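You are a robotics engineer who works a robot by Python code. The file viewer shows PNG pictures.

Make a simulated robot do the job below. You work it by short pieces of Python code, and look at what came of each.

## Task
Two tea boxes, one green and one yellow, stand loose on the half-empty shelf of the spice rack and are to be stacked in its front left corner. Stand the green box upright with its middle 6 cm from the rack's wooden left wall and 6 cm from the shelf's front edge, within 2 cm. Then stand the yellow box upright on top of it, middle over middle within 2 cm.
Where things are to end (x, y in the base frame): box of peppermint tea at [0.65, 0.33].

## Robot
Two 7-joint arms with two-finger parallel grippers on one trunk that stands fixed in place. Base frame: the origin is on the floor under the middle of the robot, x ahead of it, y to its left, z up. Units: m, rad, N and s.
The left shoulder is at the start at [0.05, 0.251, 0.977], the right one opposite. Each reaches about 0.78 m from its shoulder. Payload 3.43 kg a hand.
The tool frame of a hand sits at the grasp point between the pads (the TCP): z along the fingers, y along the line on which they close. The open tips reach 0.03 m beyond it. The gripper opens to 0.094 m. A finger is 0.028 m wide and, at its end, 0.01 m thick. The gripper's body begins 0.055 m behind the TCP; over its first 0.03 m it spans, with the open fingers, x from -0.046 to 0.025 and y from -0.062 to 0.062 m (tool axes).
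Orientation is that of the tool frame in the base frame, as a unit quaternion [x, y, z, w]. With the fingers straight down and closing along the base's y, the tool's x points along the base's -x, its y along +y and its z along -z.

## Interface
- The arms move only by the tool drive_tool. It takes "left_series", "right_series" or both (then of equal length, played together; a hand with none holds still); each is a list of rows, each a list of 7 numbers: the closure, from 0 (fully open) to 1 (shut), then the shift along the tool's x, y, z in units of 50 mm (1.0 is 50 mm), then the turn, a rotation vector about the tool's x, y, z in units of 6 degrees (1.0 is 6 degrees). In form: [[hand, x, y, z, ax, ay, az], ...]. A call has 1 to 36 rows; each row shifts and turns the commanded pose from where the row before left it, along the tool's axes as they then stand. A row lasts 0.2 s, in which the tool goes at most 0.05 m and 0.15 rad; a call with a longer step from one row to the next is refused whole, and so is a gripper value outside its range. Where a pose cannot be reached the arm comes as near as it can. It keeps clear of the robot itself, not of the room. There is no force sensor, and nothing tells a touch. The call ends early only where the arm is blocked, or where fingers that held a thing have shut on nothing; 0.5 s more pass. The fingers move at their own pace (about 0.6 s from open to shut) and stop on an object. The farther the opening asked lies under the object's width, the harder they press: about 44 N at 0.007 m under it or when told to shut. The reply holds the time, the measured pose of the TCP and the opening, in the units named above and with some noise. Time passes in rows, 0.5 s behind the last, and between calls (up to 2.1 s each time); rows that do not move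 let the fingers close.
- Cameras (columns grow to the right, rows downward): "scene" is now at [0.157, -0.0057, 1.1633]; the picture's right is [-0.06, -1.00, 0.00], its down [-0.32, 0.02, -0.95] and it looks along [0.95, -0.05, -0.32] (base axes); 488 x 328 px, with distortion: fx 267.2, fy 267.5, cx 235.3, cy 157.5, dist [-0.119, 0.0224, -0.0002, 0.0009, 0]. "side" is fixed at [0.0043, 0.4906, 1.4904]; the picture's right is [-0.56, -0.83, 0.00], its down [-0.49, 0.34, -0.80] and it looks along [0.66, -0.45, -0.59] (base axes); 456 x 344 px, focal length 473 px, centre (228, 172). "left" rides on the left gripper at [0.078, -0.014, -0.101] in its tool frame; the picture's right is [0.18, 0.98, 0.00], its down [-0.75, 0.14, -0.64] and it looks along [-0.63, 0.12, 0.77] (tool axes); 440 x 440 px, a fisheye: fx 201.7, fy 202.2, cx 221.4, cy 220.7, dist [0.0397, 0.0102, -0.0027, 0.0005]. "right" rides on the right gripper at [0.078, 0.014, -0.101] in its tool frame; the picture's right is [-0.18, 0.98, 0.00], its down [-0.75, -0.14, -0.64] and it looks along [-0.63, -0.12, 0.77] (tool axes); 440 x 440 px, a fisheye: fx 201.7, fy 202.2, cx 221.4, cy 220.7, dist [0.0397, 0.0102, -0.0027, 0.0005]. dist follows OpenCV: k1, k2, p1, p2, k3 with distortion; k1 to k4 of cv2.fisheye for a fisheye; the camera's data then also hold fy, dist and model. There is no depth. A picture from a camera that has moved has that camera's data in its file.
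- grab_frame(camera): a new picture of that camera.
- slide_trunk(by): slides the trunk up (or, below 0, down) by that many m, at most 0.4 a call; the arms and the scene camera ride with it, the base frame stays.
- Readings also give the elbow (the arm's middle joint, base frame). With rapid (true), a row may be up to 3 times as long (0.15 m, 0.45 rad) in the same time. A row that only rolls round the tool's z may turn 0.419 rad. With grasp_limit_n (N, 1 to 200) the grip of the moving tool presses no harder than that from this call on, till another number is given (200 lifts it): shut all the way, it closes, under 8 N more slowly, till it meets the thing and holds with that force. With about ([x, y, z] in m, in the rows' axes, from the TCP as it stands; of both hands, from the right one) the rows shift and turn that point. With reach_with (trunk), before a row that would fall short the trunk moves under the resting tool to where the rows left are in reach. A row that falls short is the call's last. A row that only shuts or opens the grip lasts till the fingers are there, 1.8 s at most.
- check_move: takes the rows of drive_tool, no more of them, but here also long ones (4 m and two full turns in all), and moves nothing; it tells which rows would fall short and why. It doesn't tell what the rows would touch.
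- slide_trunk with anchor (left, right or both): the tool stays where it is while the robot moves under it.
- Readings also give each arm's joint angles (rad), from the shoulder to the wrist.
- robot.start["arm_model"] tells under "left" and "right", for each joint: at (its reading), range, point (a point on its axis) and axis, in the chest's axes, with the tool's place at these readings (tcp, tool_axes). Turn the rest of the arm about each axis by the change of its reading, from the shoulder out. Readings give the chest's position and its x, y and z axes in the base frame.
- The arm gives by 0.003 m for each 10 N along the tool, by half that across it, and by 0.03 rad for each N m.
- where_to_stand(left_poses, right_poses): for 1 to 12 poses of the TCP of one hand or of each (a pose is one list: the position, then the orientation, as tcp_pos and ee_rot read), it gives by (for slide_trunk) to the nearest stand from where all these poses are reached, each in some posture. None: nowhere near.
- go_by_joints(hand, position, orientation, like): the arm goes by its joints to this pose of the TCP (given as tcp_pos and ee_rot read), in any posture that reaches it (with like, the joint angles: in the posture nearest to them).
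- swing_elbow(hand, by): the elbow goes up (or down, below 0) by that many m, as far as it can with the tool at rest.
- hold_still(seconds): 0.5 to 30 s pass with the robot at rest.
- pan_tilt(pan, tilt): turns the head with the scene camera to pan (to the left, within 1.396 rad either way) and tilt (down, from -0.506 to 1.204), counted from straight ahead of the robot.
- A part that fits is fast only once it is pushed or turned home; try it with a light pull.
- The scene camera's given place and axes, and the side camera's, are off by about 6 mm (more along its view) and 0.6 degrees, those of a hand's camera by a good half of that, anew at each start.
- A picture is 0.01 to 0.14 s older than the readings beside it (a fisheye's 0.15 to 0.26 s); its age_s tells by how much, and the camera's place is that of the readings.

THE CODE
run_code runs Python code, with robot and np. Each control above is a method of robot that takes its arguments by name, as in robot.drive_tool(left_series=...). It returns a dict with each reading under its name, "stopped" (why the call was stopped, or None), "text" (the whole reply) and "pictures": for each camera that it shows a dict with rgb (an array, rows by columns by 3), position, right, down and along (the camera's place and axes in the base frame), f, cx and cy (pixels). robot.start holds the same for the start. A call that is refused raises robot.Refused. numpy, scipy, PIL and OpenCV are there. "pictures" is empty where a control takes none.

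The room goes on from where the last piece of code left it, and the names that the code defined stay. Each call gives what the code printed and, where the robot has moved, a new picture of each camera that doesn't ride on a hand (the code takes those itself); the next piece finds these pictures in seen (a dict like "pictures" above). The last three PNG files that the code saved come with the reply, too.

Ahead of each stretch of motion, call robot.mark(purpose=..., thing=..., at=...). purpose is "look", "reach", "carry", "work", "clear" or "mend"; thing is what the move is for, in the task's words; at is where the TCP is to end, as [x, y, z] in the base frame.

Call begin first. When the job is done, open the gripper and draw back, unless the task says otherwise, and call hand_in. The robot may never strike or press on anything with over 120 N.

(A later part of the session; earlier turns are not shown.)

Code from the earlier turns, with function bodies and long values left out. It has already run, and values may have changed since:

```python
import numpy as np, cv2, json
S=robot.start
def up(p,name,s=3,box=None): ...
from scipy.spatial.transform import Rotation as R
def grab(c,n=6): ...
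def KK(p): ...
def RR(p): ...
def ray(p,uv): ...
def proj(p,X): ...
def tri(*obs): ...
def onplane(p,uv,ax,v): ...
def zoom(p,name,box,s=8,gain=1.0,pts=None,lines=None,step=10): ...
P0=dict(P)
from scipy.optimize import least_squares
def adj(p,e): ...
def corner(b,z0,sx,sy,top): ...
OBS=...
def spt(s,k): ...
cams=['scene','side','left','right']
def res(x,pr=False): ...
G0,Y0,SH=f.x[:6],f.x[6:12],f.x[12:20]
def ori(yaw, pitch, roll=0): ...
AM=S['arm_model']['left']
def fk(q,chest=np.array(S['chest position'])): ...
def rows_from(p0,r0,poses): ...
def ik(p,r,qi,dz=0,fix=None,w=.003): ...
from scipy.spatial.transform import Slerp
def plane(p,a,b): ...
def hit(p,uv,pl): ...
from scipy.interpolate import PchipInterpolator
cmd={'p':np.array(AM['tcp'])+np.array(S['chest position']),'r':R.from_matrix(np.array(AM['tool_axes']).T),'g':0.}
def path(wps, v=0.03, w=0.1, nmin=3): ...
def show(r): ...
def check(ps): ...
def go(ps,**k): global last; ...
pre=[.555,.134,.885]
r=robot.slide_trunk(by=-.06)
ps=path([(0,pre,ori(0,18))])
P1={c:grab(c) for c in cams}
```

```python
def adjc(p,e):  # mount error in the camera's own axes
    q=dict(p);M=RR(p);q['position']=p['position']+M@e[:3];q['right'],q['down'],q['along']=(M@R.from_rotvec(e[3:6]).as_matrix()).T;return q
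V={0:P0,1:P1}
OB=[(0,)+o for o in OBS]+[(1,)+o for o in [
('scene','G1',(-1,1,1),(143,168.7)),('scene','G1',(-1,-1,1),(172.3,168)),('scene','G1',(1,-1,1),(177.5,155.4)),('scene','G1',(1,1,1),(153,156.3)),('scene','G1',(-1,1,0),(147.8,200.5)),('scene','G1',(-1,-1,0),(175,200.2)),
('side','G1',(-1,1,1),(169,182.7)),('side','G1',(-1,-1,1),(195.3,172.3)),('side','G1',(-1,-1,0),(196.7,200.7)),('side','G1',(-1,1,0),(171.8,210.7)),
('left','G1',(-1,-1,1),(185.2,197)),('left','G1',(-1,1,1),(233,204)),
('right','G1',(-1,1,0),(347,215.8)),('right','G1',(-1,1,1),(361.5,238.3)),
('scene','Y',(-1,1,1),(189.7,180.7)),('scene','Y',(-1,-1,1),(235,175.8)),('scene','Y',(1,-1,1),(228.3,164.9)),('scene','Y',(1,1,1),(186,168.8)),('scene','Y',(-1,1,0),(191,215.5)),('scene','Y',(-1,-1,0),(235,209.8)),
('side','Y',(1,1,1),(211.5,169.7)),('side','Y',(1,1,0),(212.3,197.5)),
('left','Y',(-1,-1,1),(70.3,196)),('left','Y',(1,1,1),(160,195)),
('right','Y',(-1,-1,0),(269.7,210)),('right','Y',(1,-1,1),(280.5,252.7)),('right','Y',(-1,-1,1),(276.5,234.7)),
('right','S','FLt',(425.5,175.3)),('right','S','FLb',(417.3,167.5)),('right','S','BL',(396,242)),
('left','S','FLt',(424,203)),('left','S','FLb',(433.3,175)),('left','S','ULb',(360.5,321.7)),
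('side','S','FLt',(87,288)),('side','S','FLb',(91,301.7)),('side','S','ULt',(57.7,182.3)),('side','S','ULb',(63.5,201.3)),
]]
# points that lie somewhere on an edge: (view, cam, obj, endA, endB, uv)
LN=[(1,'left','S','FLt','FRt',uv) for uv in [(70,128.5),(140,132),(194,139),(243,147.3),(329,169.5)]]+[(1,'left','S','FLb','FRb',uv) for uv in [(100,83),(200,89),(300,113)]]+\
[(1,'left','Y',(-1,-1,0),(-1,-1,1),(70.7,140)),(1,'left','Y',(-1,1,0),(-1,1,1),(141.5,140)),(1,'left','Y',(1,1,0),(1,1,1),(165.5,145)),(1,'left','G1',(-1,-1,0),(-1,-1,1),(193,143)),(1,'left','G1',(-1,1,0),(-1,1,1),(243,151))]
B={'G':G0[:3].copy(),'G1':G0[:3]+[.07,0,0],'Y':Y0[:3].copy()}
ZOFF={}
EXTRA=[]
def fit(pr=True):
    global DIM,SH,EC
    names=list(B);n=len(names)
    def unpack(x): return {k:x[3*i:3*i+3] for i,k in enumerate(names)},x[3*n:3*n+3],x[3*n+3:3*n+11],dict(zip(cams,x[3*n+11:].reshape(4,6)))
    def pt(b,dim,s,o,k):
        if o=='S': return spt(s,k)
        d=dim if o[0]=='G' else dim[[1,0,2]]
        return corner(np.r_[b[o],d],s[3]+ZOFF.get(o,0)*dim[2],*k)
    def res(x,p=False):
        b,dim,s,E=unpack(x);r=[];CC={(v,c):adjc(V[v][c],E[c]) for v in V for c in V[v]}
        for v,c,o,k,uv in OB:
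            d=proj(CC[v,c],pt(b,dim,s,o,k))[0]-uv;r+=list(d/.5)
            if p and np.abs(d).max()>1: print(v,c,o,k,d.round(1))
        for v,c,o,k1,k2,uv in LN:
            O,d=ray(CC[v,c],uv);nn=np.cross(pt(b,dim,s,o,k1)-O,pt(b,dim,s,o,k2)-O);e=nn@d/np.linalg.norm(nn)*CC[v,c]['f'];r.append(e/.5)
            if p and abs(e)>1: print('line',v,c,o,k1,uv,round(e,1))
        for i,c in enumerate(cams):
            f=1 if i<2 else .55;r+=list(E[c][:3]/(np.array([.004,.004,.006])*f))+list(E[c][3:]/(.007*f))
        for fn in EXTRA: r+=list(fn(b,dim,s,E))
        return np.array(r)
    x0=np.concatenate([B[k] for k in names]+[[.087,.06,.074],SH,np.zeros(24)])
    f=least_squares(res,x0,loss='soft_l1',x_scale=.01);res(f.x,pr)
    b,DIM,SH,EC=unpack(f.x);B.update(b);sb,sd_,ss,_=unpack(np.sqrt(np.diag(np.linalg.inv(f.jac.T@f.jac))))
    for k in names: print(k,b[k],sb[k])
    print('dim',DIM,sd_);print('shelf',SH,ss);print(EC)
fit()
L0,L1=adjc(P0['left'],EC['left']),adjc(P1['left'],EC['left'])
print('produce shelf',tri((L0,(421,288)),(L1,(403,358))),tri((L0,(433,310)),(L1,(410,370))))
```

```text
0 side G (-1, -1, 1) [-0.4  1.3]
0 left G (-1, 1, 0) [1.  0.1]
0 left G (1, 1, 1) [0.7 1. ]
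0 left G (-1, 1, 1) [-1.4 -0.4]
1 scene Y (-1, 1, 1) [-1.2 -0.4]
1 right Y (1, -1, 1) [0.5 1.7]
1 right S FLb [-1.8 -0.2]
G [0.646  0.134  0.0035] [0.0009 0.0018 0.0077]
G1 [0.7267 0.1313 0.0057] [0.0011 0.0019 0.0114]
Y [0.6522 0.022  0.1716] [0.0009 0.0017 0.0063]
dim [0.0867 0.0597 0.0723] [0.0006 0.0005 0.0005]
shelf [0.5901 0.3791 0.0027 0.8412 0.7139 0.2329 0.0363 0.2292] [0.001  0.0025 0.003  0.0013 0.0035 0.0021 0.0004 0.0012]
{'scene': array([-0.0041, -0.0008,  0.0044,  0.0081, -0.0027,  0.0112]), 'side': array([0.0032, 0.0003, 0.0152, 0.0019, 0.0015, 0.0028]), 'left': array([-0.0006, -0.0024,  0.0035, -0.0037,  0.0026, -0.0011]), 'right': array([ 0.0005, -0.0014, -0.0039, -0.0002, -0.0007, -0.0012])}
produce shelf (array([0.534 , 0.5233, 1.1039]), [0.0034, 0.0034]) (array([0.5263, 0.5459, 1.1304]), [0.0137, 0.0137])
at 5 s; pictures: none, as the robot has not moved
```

```python
def boxl(lo,hi,T):
    import itertools
    c=[np.array(x) for x in itertools.product(*zip(lo,hi))]
    return [(T(a),T(b)) for i,a in enumerate(c) for b in c[i+1:] if (a!=b).sum()==1]
T=lambda x:cmd['p']+cmd['r'].apply(x)
Mc=np.array([[0.18,0.98,0],[-.75,.14,-.64],[-.63,.12,.77]]).T
Tc=lambda x:T(np.array([.078,-.014,-.101])+Mc@x)
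def handlines(): return boxl([-.046,-.062,-.085],[.025,.062,-.055],T)+boxl([-.0125,-.0125,-.028],[.0125,.0125,0],Tc)+boxl([-.014,.047,0],[.014,.057,.03],T)+boxl([-.014,-.057,0],[.014,-.047,.03],T)
ls=handlines()
zoom(adjc(P1['scene'],EC['scene']),'a.png',(30,170,200,320),7,1.5,lines=ls)
zoom(adjc(P1['side'],EC['side']),'b.png',(170,190,320,310),8,1.5,lines=ls)
zoom(adjc(P1['right'],EC['right']),'c.png',(280,40,440,210),7,1.5,lines=ls)
```

```text
at 5 s; pictures: a.png, b.png, c.png
```

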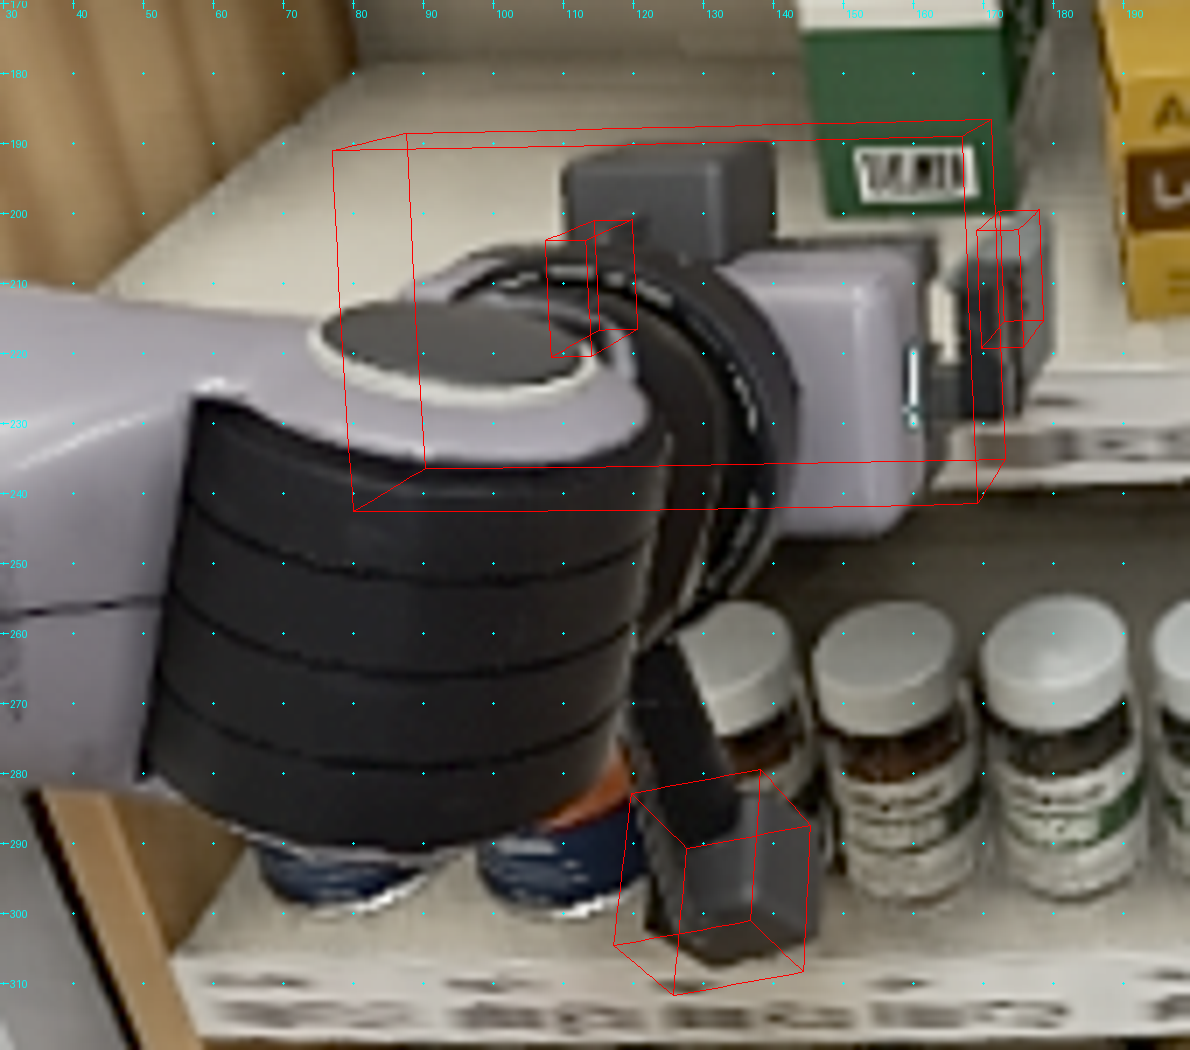

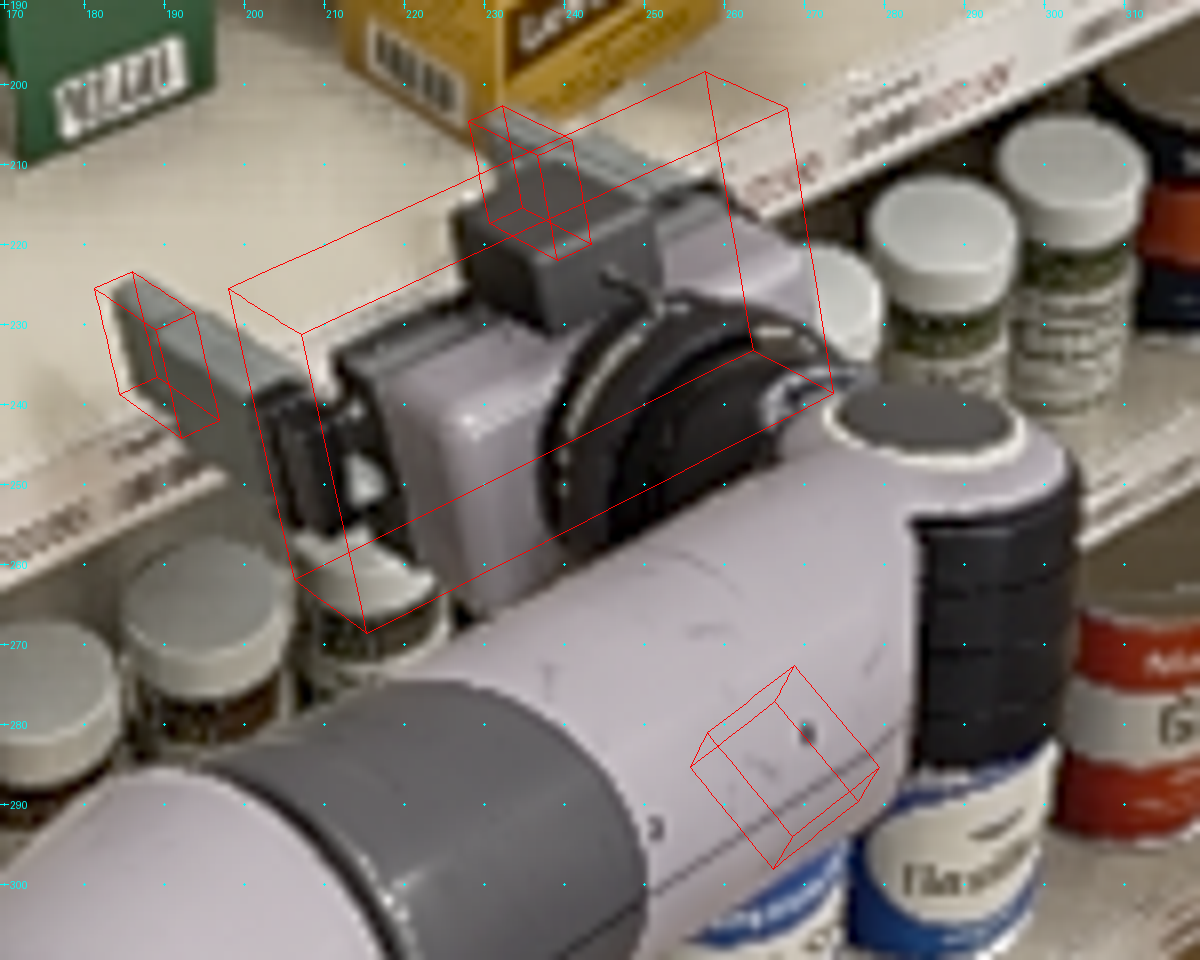

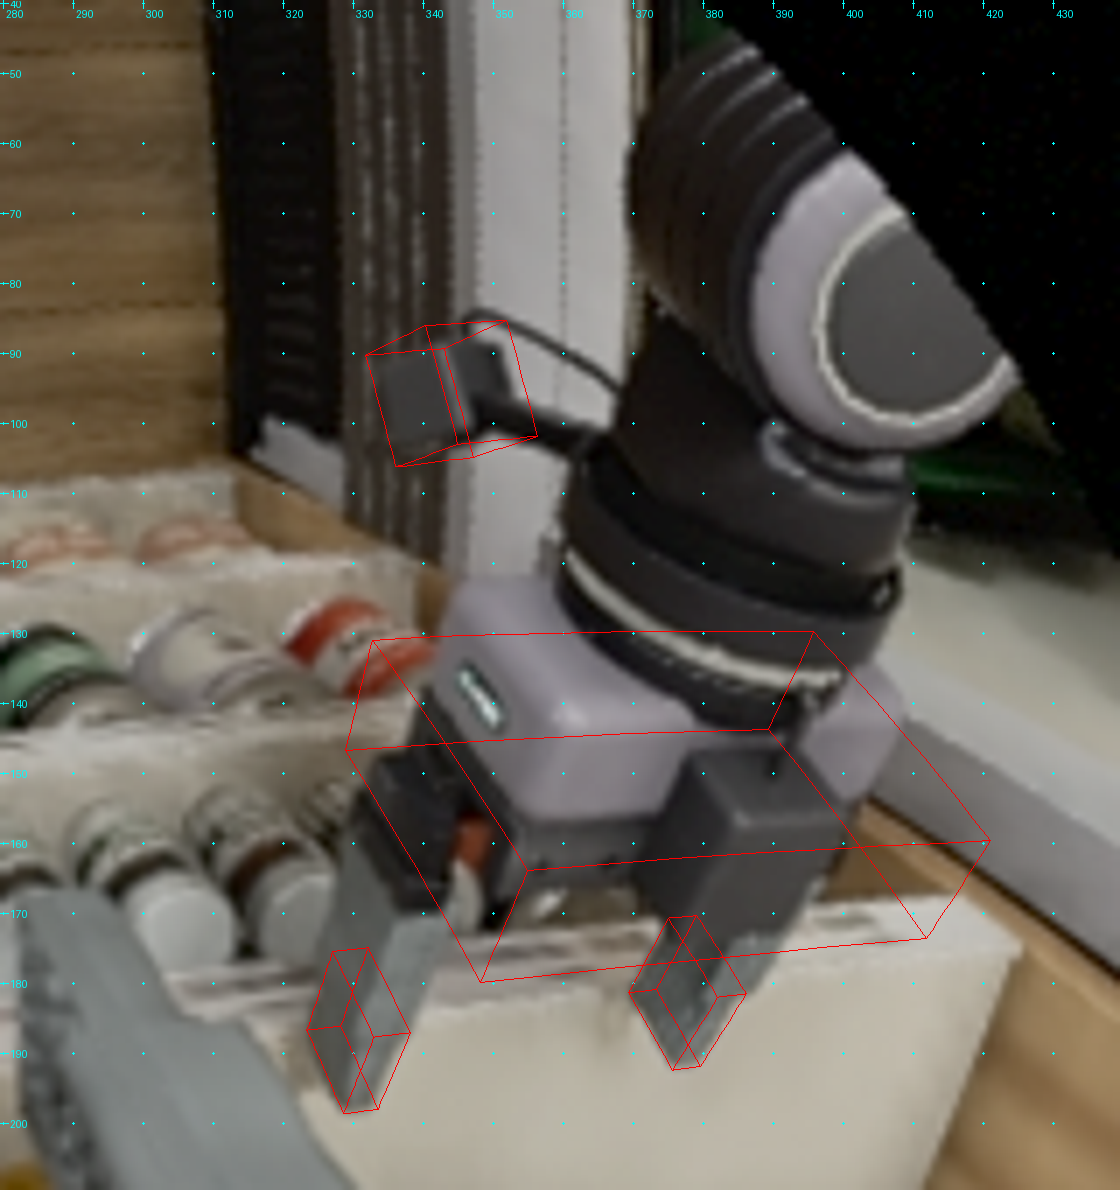

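```python
import itertools
CAMB=np.array([np.array([.078,-.014,-.101])+Mc@np.array(x) for x in itertools.product((-.0125,.0125),(-.0125,.0125),(-.028,0))])
def clear(ps):
    m=[]
    for g,p,r in ps:
        X=p+r.apply(CAMB);m.append(np.hypot(np.maximum(SH[0]-X[:,0],0),np.maximum(X[:,2]-SH[3],0)).min())
    print('camera to shelf',np.round(m,3))
gG=np.array([.713,.133,.888])
ps=path([(.08,[.625,.133,.893],ori(0,28)),(.08,gG,ori(0,28))],v=.02)
clear(ps)
robot.mark(purpose='reach',thing='green tea box',at=list(gG))
if check(ps): go(ps)
P2={c:grab(c) for c in cams}
zoom(P2['left'],'a.png',(0,0,440,440),2,1.4,step=20)
def boxlines(b,d,z):
    c={k:corner(np.r_[b,d],z,*k) for k in itertools.product((-1,1),(-1,1),(0,1))};ks=list(c)
    return [(c[a],c[b_]) for i,a in enumerate(ks) for b_ in ks[i+1:] if sum(x!=y for x,y in zip(a,b_))==1]
zoom(adjc(P2['left'],EC['left']),'a.png',(80,80,360,300),4,1.6,step=20,lines=boxlines(B['G1'],DIM,SH[3]))
```

```text
camera to shelf [0.143 0.131 0.116 0.099 0.081 0.061 0.043 0.027 0.016 0.011]
every row is in reach
stopped None t 7.3 tcp [0.7143, 0.1334, 0.8891] cmd [0.713 0.133 0.888] roterr deg [-0.1  -0.1  -0.06] w 0.0882 
 elbow [0.326, 0.3175, 1.0085] q [1.92, 0.284, -1.995, 1.145, -2.147, 0.796, -1.878] chest [-0.0001, 0.0016, 0.9178] right [0.457, -0.0918, 1.0602]
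at 7 s; pictures: scene, side, a.png
```

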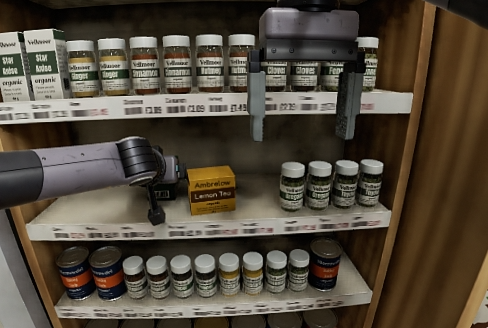

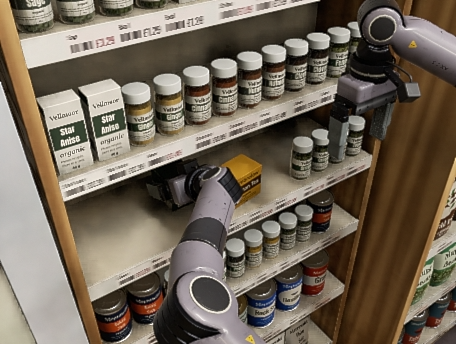

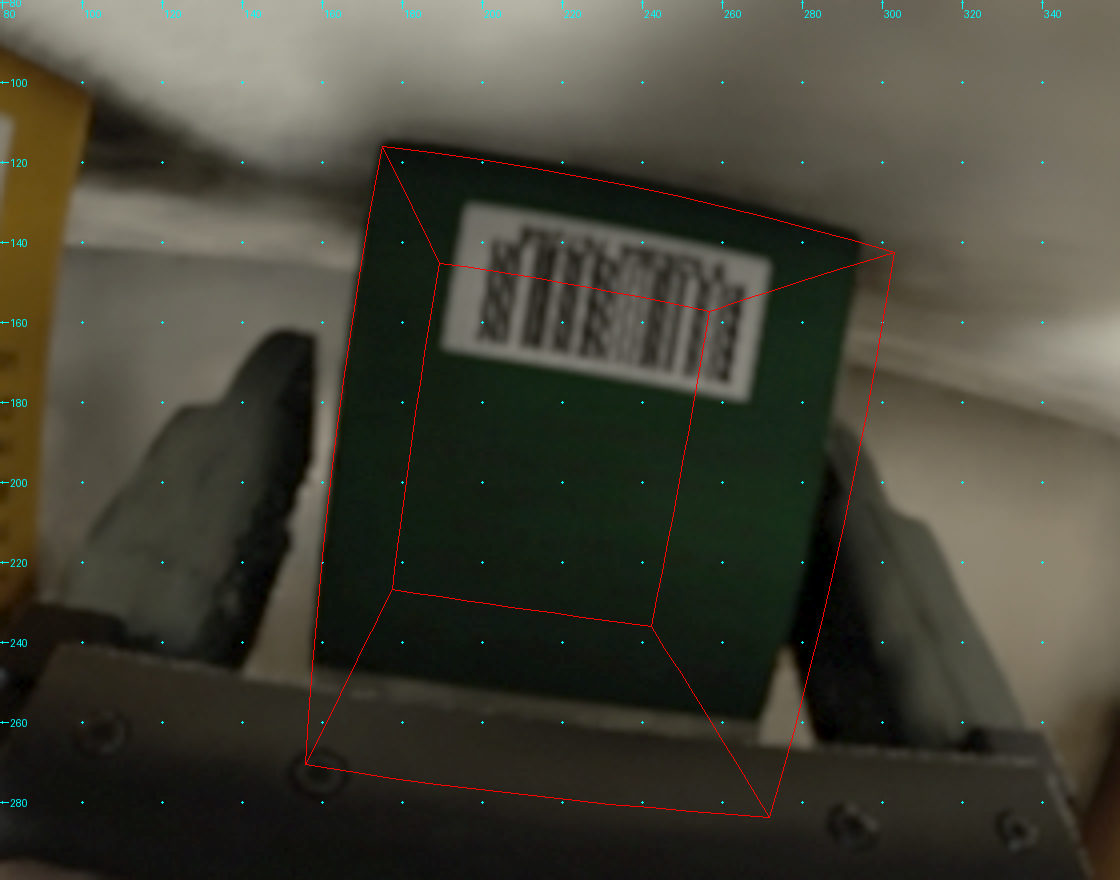

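```python
go([(1.,cmd['p'],cmd['r'])],grasp_limit_n=14)
P3={c:grab(c) for c in cams}
print(robot.grab_frame(camera='left').get('left_width'))
zoom(P3['left'],'a.png',(0,40,360,300),4,1.8,step=20)
```

```text
stopped None t 9.4 tcp [0.7142, 0.1339, 0.889] cmd [0.713 0.133 0.888] roterr deg [-0.1  -0.1  -0.06] w 0.0635 
 elbow [0.3261, 0.3185, 1.0096] q [1.92, 0.286, -1.995, 1.147, -2.147, 0.796, -1.878] chest [-0.0001, 0.0016, 0.9178] right [0.457, -0.0918, 1.0601]
None
at 9 s; pictures: scene, side, a.png
```

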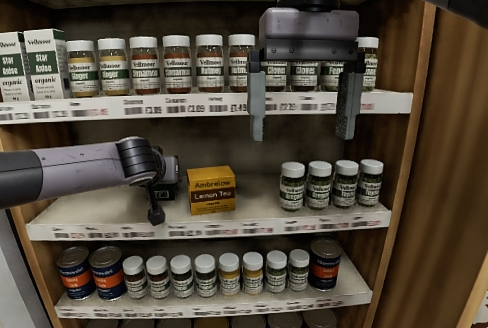

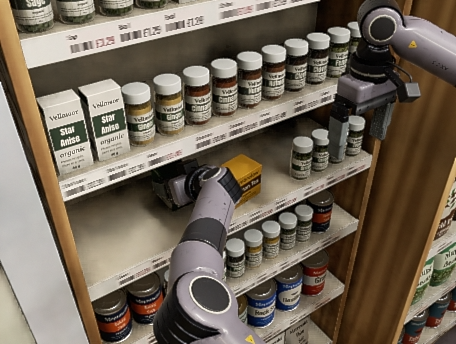

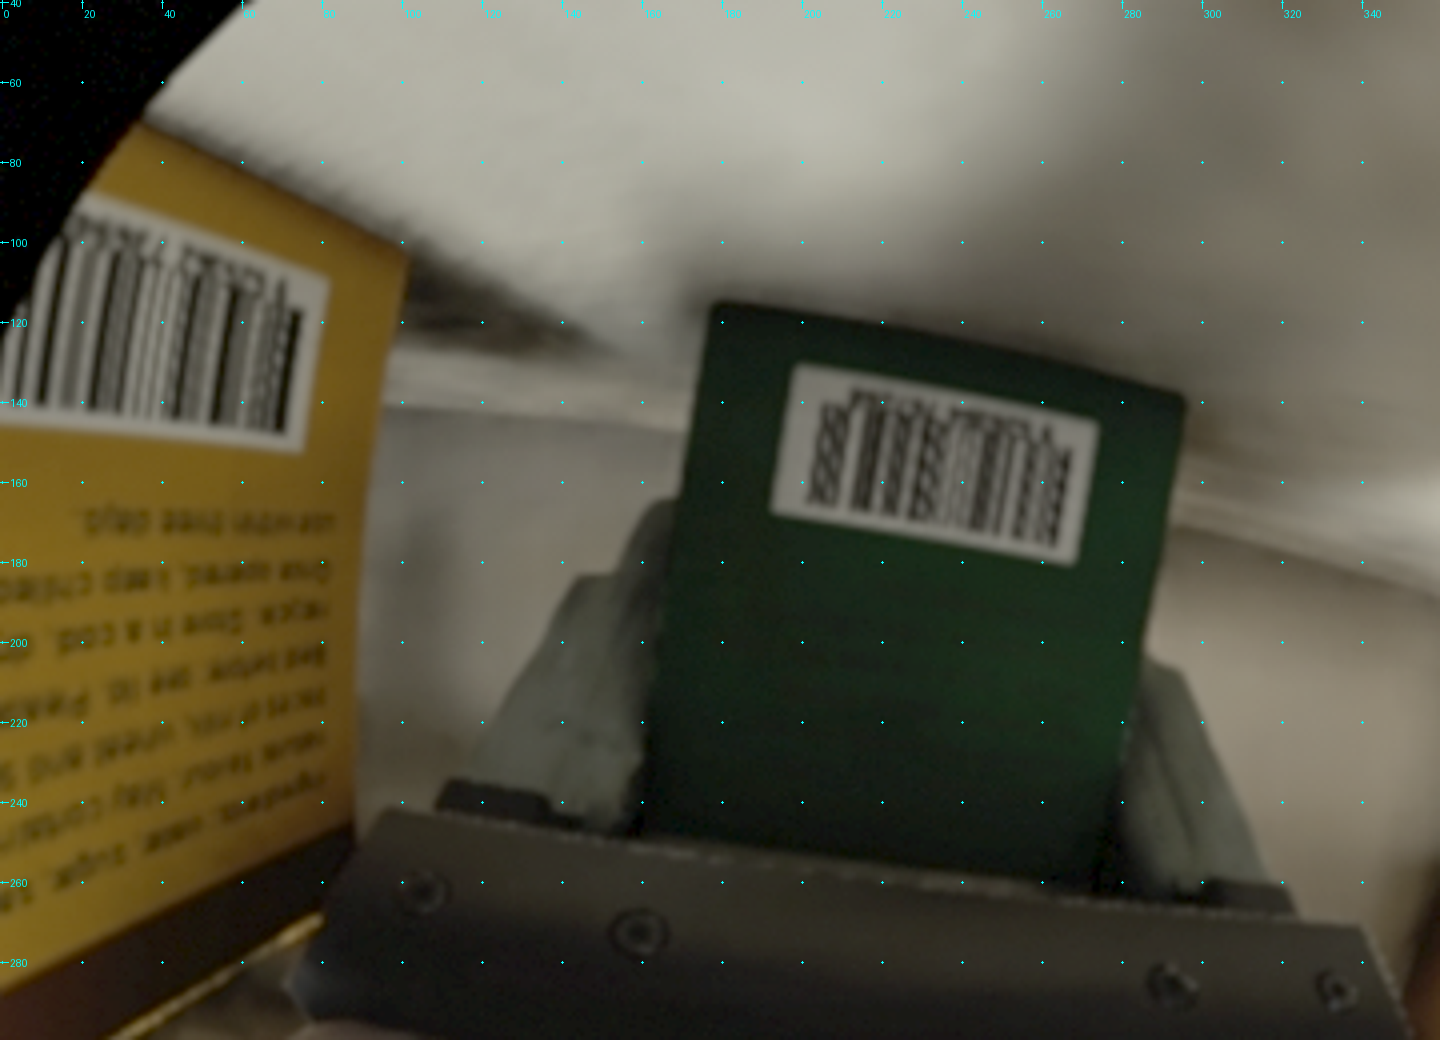

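```python
r=robot.check_move(left_series=[[1,0,0,0,0,0,0]]);print(r.keys(),r['text'],r.get('left_width'))
def fing(w): return boxl([-.014,w/2,-.05],[.014,w/2+.01,.03],T)+boxl([-.014,-w/2-.01,-.05],[.014,-w/2,.03],T)
T=lambda x:np.array([.7142,.1337,.889])+R.from_quat(last['left_ee_rot']).apply(x)
zoom(P2['left'],'a.png',(80,100,360,290),5,2.2,step=20,lines=fing(.0882))
zoom(P3['left'],'b.png',(80,100,360,290),5,2.2,step=20,lines=fing(.0635))
zoom(P3['scene'],'c.png',(130,135,250,235),9,2.0)
for p in (P2['left'],P3['left']): print(R.from_quat(last['left_ee_rot']).inv().apply(p['position']-T([0,0,0])))
```

```text
dict_keys(['stopped', 'text', 'every row is in reach', 'pictures']) every row is in reach None
[ 0.0772 -0.0155 -0.0989]
[ 0.0774 -0.015  -0.0989]
at 9 s; pictures: scene, side, a.png, b.png, c.png
```

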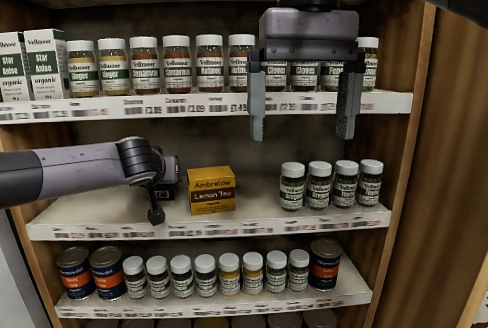

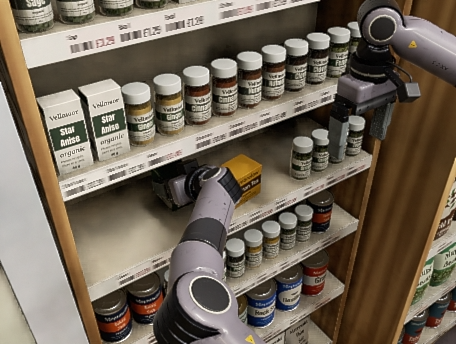

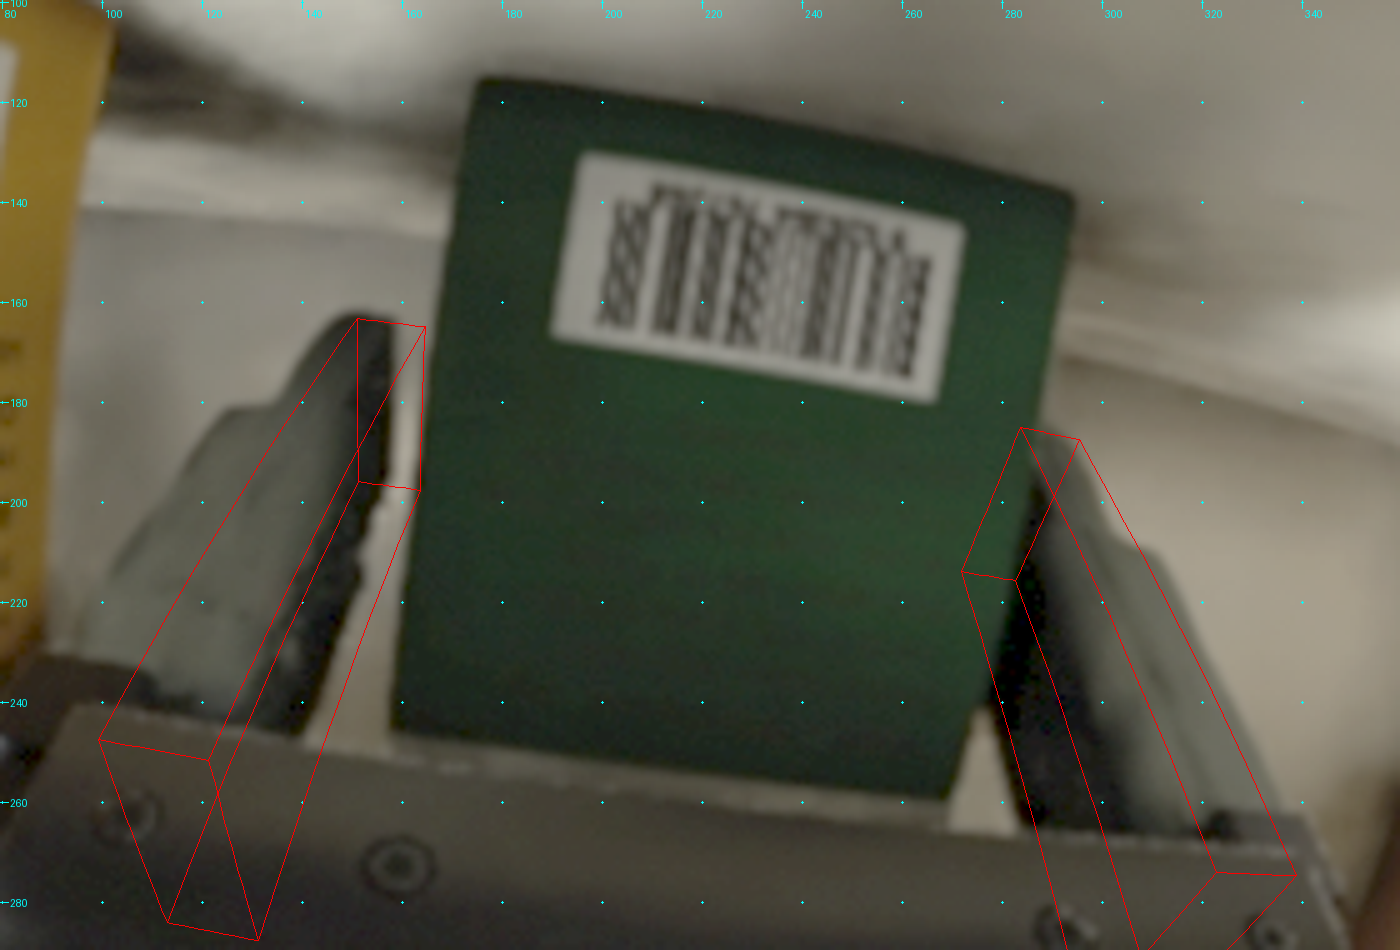

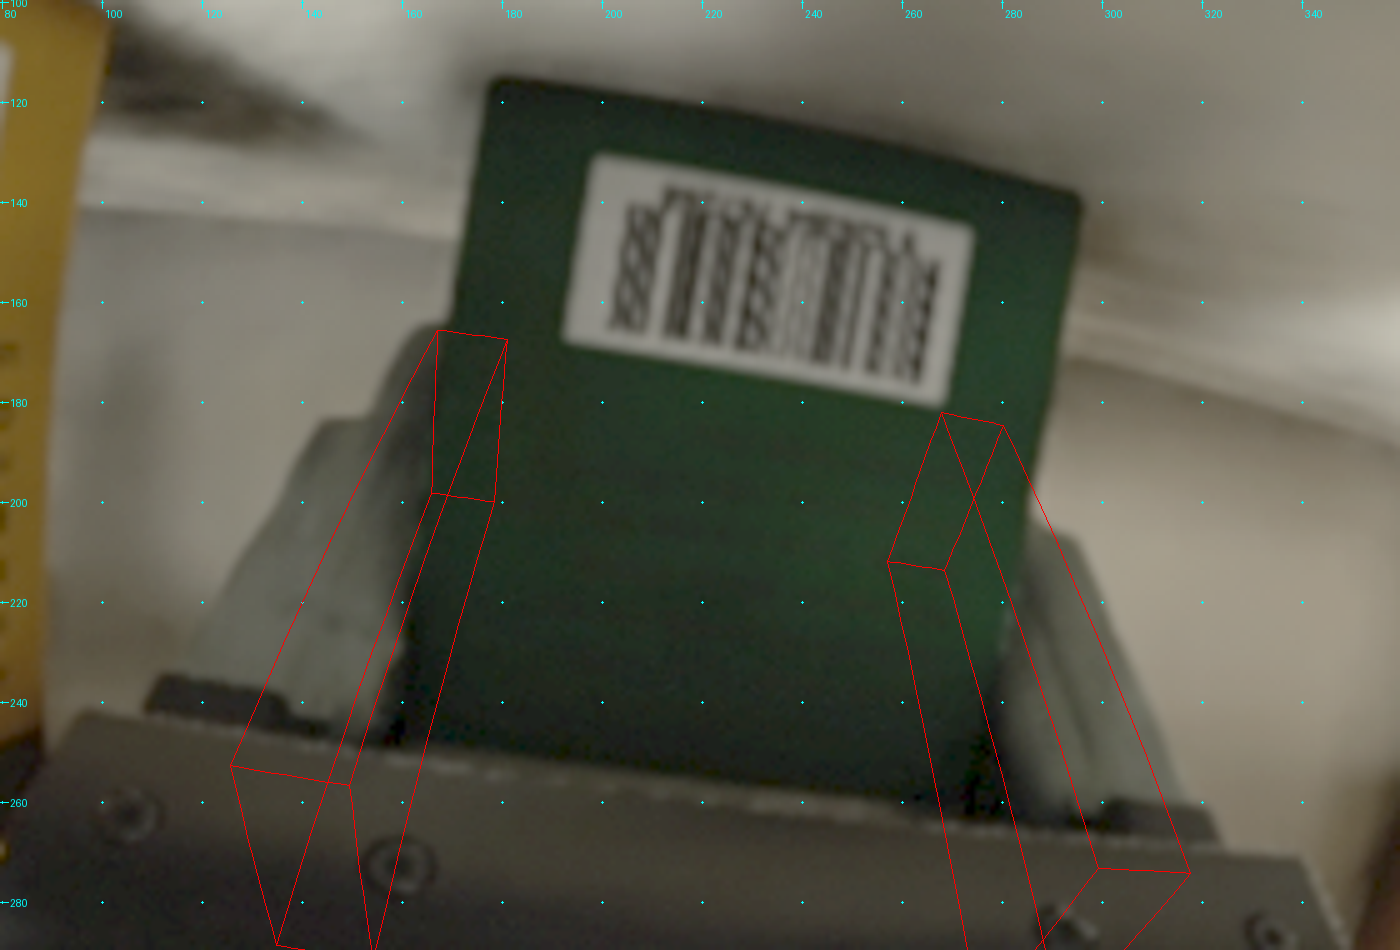

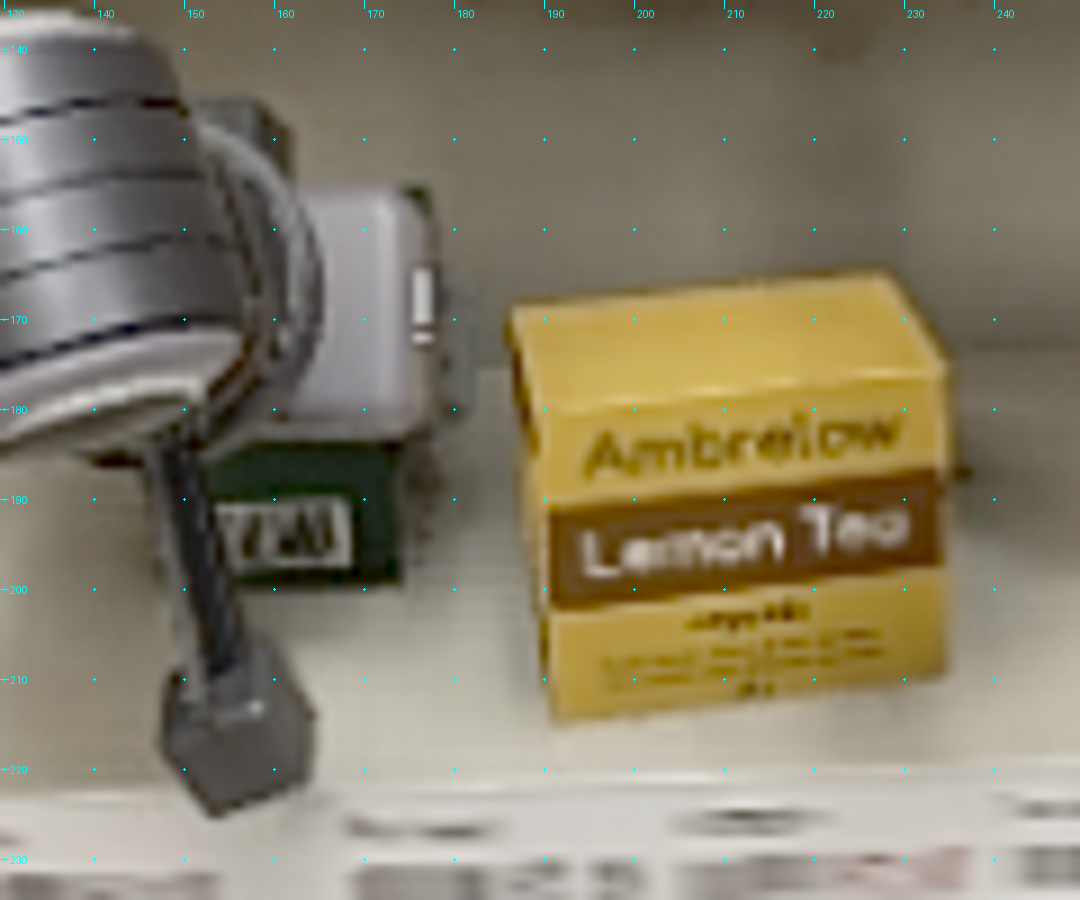

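```python
V[2]=P2;V[3]=P3
for n,a,b,c,d in [('gl1',(202.7,143.2),(195.7,129.7),(152.7,198.5),(177.3,207.3)),('gl2',(233.5,147.8),(272.7,144.5),None,None),('gl3',(231,163.5),(266.9,180.2),None,None),('gl4',(200.3,158.7),(189.5,166.9),None,None)]:
    print(n,tri((P1['left'],a),(P2['left'],b)))
for n,a,b in [('yl1',(162.5,138),(82,108.7)),('yl2',(160.5,154.3),(75.3,152.7))]: print(n,tri((P1['left'],a),(P3['left'],b)))
# box side edges
for a1,a2,b in [((193,143),(186,190),(168.3,150)),((243,151),(234,196),(288.5,175))]:
    print('edge',hit(P2['left'],b,plane(P1['left'],a1,a2)))
for x in (.685,.69,.695):
    print(x,onplane(P2['left'],(168.8,150),0,x),onplane(P2['left'],(288.3,175),0,x),onplane(P1['left'],(192.3,150),0,x),onplane(P1['left'],(242,157),0,x))
zoom(P1['left'],'a.png',(175,130,255,210),12,1.6)
zoom(P1['left'],'b.png',(120,145,320,250),7,1.8)
```

```text
gl1 (array([0.689 , 0.1111, 0.845 ]), [0.0003, 0.0003])
gl2 (array([0.692 , 0.1502, 0.8442]), [0.0002, 0.0002])
gl3 (array([0.6901, 0.1502, 0.8637]), [0.0005, 0.0005])
gl4 (array([0.6802, 0.1116, 0.8636]), [0.0002, 0.0002])
yl1 (array([0.6633, 0.0667, 0.8453]), [0.0005, 0.0005])
yl2 (array([0.6627, 0.0671, 0.8633]), [0.0001, 0.0001])
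edge [0.687 0.1   0.857]
edge [0.695 0.163 0.858]
0.685 [0.685  0.1003 0.8571] [0.685  0.1588 0.8588] [0.685  0.1004 0.8549] [0.685  0.1618 0.8532]
0.69 [0.69   0.0994 0.8566] [0.69   0.161  0.8583] [0.69   0.1    0.8552] [0.69   0.1626 0.8534]
0.695 [0.695  0.0984 0.856 ] [0.695  0.1631 0.8579] [0.695  0.0997 0.8554] [0.695  0.1635 0.8536]
at 9 s; pictures: a.png, b.png
```

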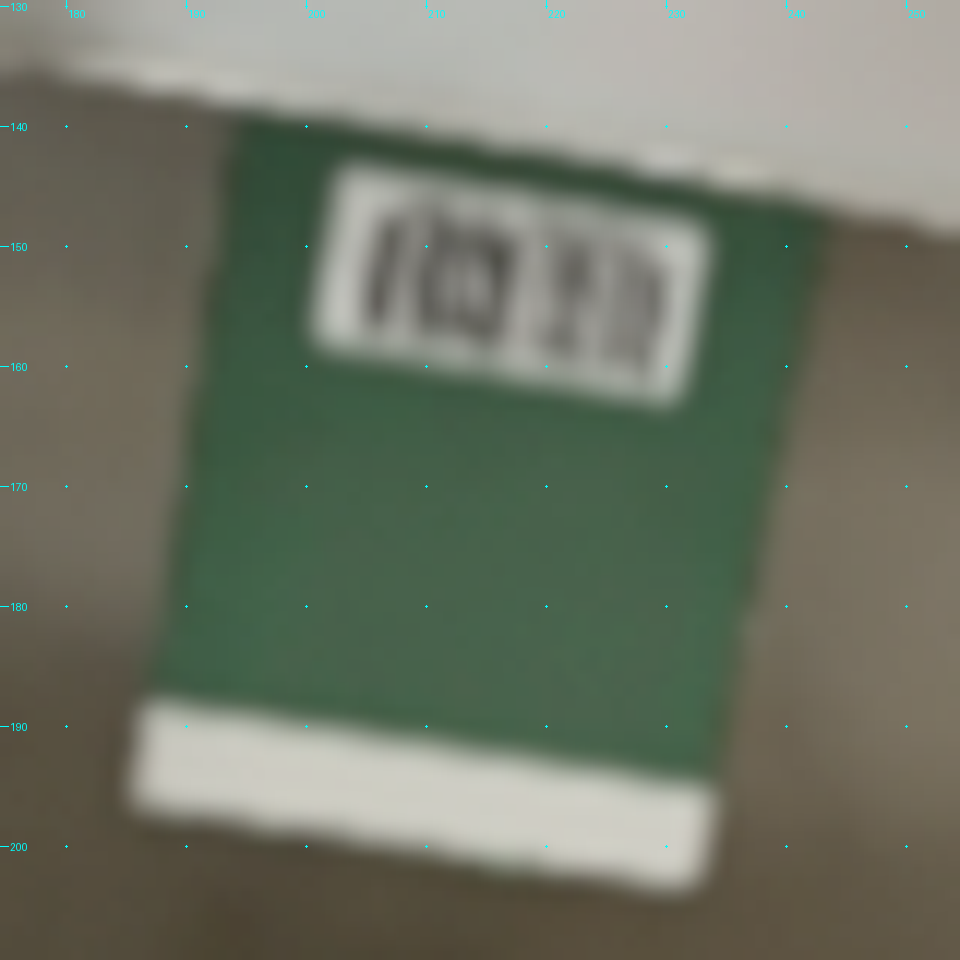

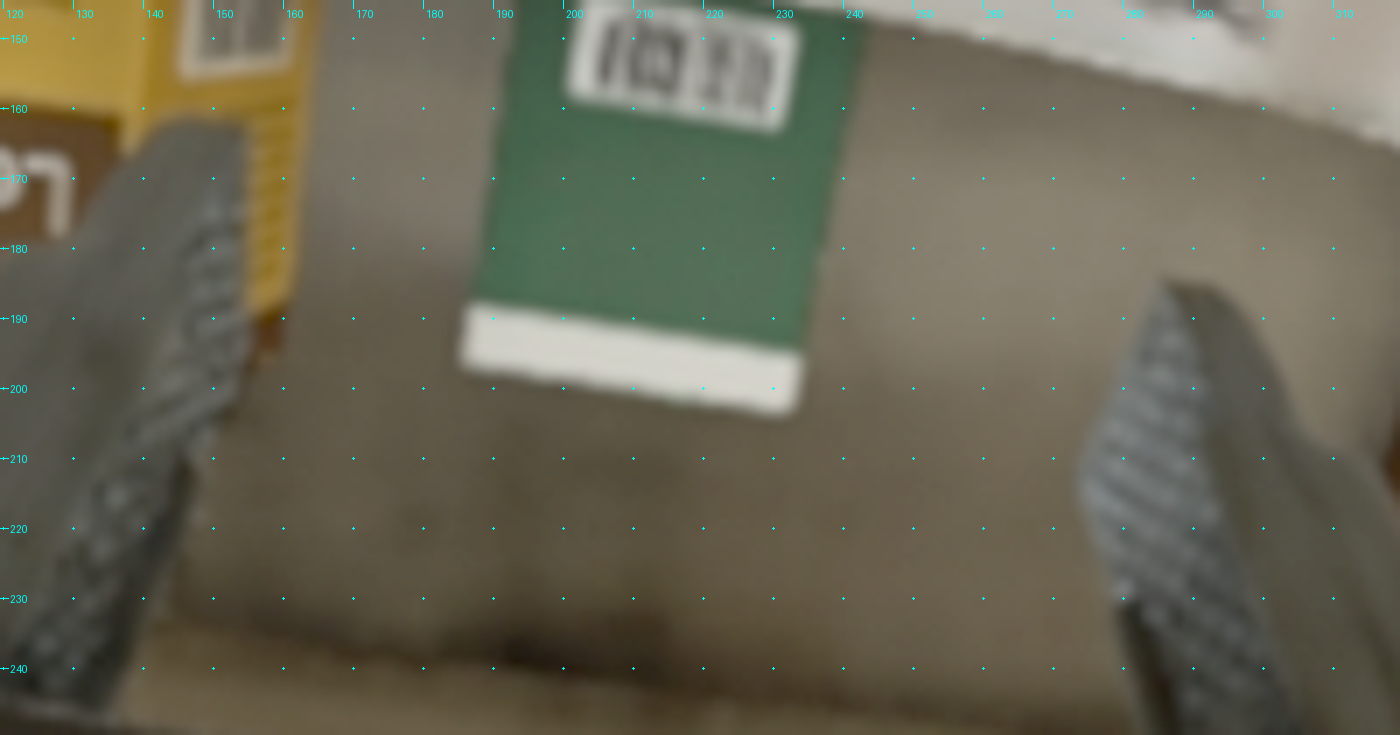

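```python
TOOL={1:(np.array([.5557,.1343,.8861]),ori(0,18)),2:(np.array([.7142,.1336,.889]),ori(0,28))}
OB2=list(OB)+[(2,'left','G1',(-1,-1,0),(175.3,114.5)),(2,'left','G1',(-1,1,0),(294.8,138.3)),(2,'left','Y',(1,1,0),(102,103))]
for v,c,k,uv in [(1,'left','gl1',(202.7,143.2)),(1,'left','gl2',(233.7,147.9)),(1,'left','gl3',(231.2,163.6)),(1,'left','gl4',(200.3,158.7)),(2,'left','gl1',(195.7,129.7)),(2,'left','gl2',(272.7,144.5)),(2,'left','gl3',(266.9,180.2)),(2,'left','gl4',(189.5,166.9)),
 (1,'scene','gl1',(169.3,197.7)),(1,'scene','gl2',(152.7,198.5)),(1,'scene','gl3',(151.5,190.5)),(1,'scene','gl4',(168.5,190.2)),(1,'side','gl1',(193,200.7)),(1,'side','gl2',(177.3,207.3)),(1,'side','gl3',(176.2,200.3)),(1,'side','gl4',(192.3,193.8)),
 (1,'left','yl1',(162.5,138)),(1,'left','yl2',(160.5,154.3)),(3,'left','yl1',(82,108.7)),(3,'left','yl2',(75.3,152.7)),(1,'side','yl1',(215.7,198)),(1,'side','yl2',(215.4,191.5))]:
    OB2.append((v,c,'F',k,uv))
LN2=list(LN)+[(2,'left','G1',(-1,-1,0),(-1,-1,1),uv) for uv in [(168.8,150),(160.3,215)]]+[(2,'left','G1',(-1,1,0),(-1,1,1),uv) for uv in [(288.3,175),(271,252)]]+[(3,'left','Y',(1,1,0),(1,1,1),uv) for uv in [(93,150),(88.5,220)]]
FP={'gl1':[.689,.111,.845],'gl2':[.69,.15,.845],'gl3':[.69,.15,.864],'gl4':[.69,.111,.864],'yl1':[.663,.067,.845],'yl2':[.663,.067,.863]}
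PAR={**{'b'+k:B[k].copy() for k in B},**{k:np.array(v) for k,v in FP.items()},'dG':np.array([.09,.063,.076]),'dY':np.array([.063,.09,.076]),'S':SH.copy(),'z0':np.array([.838]),**{'e'+c:np.zeros(7) for c in cams}}
def cam(x,v,c,p=None):
    q=adjc(p if p is not None else V[v][c],x['e'+c][:6]);s=1+x['e'+c][6];q['fy']=q.get('fy',q['f'])*s;q['f']=q['f']*s;return q
def pt(x,o,k):
    if o=='F': return x[k]
    if o=='S':
        X=spt(x['S'],k)
        if k=='BL': X[2]=x['z0'][0]
        return X
    return corner(np.r_[x['b'+o],x['d'+o[0]]],x['z0'][0]+ZOFF.get(o,0)*x['dG'][2],*k)
def fit2(fs=.005,wid=True,pr=True):
    ks=list(PAR);ix=np.cumsum([0]+[len(PAR[k]) for k in ks]);un=lambda a:{k:a[ix[i]:ix[i+1]] for i,k in enumerate(ks)}
    def res(a,p=False):
        x=un(a);r=[];CC={(v,c):cam(x,v,c) for v in V for c in V[v]}
        for v,c,o,k,uv in OB2:
            d=proj(CC[v,c],pt(x,o,k))[0]-uv;r+=list(d/(1. if o=='S' else .5))
            if p and np.abs(d).max()>1: print(v,c,o,k,d.round(1))
        for v,c,o,k1,k2,uv in LN2:
            O,d=ray(CC[v,c],uv);nn=np.cross(pt(x,o,k1)-O,pt(x,o,k2)-O);e=nn@d/np.linalg.norm(nn)*CC[v,c]['f'];r.append(e/.5)
            if p and abs(e)>1: print('line',v,c,o,k1,uv,round(e,1))
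        for i,c in enumerate(cams):
            f=1 if i<2 else .55;e=x['e'+c];r+=list(e[:3]/(np.array([.004,.004,.007])*f))+list(e[3:6]/(.007*f))+[e[6]/fs]
        if wid: r.append((x['dG'][1]-.0635)/.0007)
        return np.array(r)
    f=least_squares(res,np.concatenate([PAR[k] for k in ks]),loss='soft_l1',x_scale=.01);res(f.x,pr)
    x=un(f.x);sg=un(np.sqrt(np.diag(np.linalg.inv(f.jac.T@f.jac))));PAR.update(x);print('cost',f.cost)
    for k in ks:
        if k not in FP: print(k,x[k],sg[k] if k[0]!='e' else '')
fit2(.01);fit2(.001,pr=False)
```

```text
0 side G (1, -1, 1) [ 1.2 -0.2]
0 left G (-1, 1, 0) [1.4 0.2]
0 left G (-1, 1, 1) [-1.4  0. ]
1 left G1 (-1, 1, 1) [-1.5 -0.7]
1 scene Y (-1, 1, 1) [-1.3 -0.3]
1 left Y (-1, -1, 1) [ 0.8 -1.5]
1 right Y (-1, -1, 0) [-1.  -1.2]
1 right Y (1, -1, 1) [0.4 1.3]
1 right S FLb [-1.9 -0.3]
1 left S FLb [-0.3 -1.2]
line 2 left G1 (-1, 1, 0) (271, 252) 1.3
cost 76.49892759986743
bG [ 0.6455  0.1331 -0.0012] [0.0009 0.0021 0.0086]
bG1 [ 0.7273  0.1303 -0.0076] [0.0013 0.0022 0.0108]
bY [0.6524 0.0203 0.173 ] [0.0009 0.0021 0.0065]
dG [0.0848 0.0596 0.0744] [0.0012 0.0005 0.0006]
dY [0.0588 0.088  0.0742] [0.0007 0.0006 0.0005]
S [ 0.5903  0.3807 -0.0005  0.84    0.7191  0.2352  0.0374  0.231 ] [0.001  0.0027 0.0042 0.0012 0.0038 0.0035 0.0004 0.0013]
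z0 [0.8382] [0.0012]
escene [-0.0028 -0.0024  0.0005  0.0037 -0.0011  0.0119  0.0006] 
eside [ 0.0023 -0.0004  0.0064  0.0006  0.0031  0.0036  0.0022] 
eleft [ 0.0015 -0.0011 -0.0028  0.0024 -0.0034 -0.0032  0.0144] 
eright [-0.0015 -0.001  -0.005   0.0013 -0.0029 -0.0006 -0.0026] 
cost 80.9843429535632
bG [ 0.6461  0.134  -0.0004] [0.0009 0.0024 0.0087]
bG1 [ 0.7291  0.1315 -0.0058] [0.0011 0.0024 0.0108]
bY [0.6535 0.0206 0.1723] [0.0007 0.0023 0.0066]
dG [0.0854 0.0598 0.0749] [0.0012 0.0005 0.0006]
dY [0.0595 0.0888 0.0747] [0.0006 0.0006 0.0005]
S [0.59   0.3835 0.001  0.8411 0.724  0.2377 0.0375 0.2322] [0.001  0.0026 0.0041 0.0011 0.0032 0.0034 0.0004 0.0011]
z0 [0.8392] [0.0011]
escene [-0.0023 -0.0039 -0.0024  0.0048 -0.0021  0.0117 -0.    ] 
eside [ 0.0025 -0.0001  0.0014  0.0024  0.0018  0.0036 -0.    ] 
eleft [ 0.0021 -0.0003 -0.0001  0.0005 -0.0013 -0.0031  0.0008] 
eright [-0.0025  0.     -0.0097  0.0003 -0.0024 -0.0007 -0.0001]
at 9 s; pictures: none, as the robot has not moved
```

```python
L0,L1=cam(PAR,0,'left'),cam(PAR,1,'left')
print('shelf2 a',tri((L0,(421,288)),(L1,(403,358))),'b',tri((L0,(433,310)),(L1,(410,370))))
print('shelf2 alt a',tri((L0,(421,288)),(L1,(414,347.5))),'b',tri((L0,(429,308)),(L1,(403,358))))
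for x in (.535,.55,.56):
    s=onplane(L0,(349,187),0,x);c=onplane(L0,(395,107),2,s[2]);t=onplane(L0,(418,121),1,c[1]-.005)
    print(x,'shelf1',s,'crate foot',c,'crate rim',t)
zoom(P1['left'],'a.png',(360,300,440,400),9,1.2)
zoom(P0['left'],'b.png',(380,250,440,340),9,1.2)
```

```text
shelf2 a (array([0.5338, 0.5277, 1.1052]), [0.0032, 0.0032]) b (array([0.5264, 0.5508, 1.1319]), [0.014, 0.014])
shelf2 alt a (array([0.5456, 0.5643, 1.0945]), [0.0012, 0.0012]) b (array([0.5467, 0.5587, 1.1276]), [0.0019, 0.0019])
0.535 shelf1 [0.535  0.5418 0.8465] crate foot [0.343  0.5591 0.8465] crate rim [0.3522 0.5541 0.9177]
0.55 shelf1 [0.55   0.5756 0.8087] crate foot [0.3366 0.5949 0.8087] crate rim [0.3469 0.5899 0.8873]
0.56 shelf1 [0.56   0.5981 0.7835] crate foot [0.3324 0.6187 0.7835] crate rim [0.3433 0.6137 0.8671]
at 9 s; pictures: a.png, b.png
```

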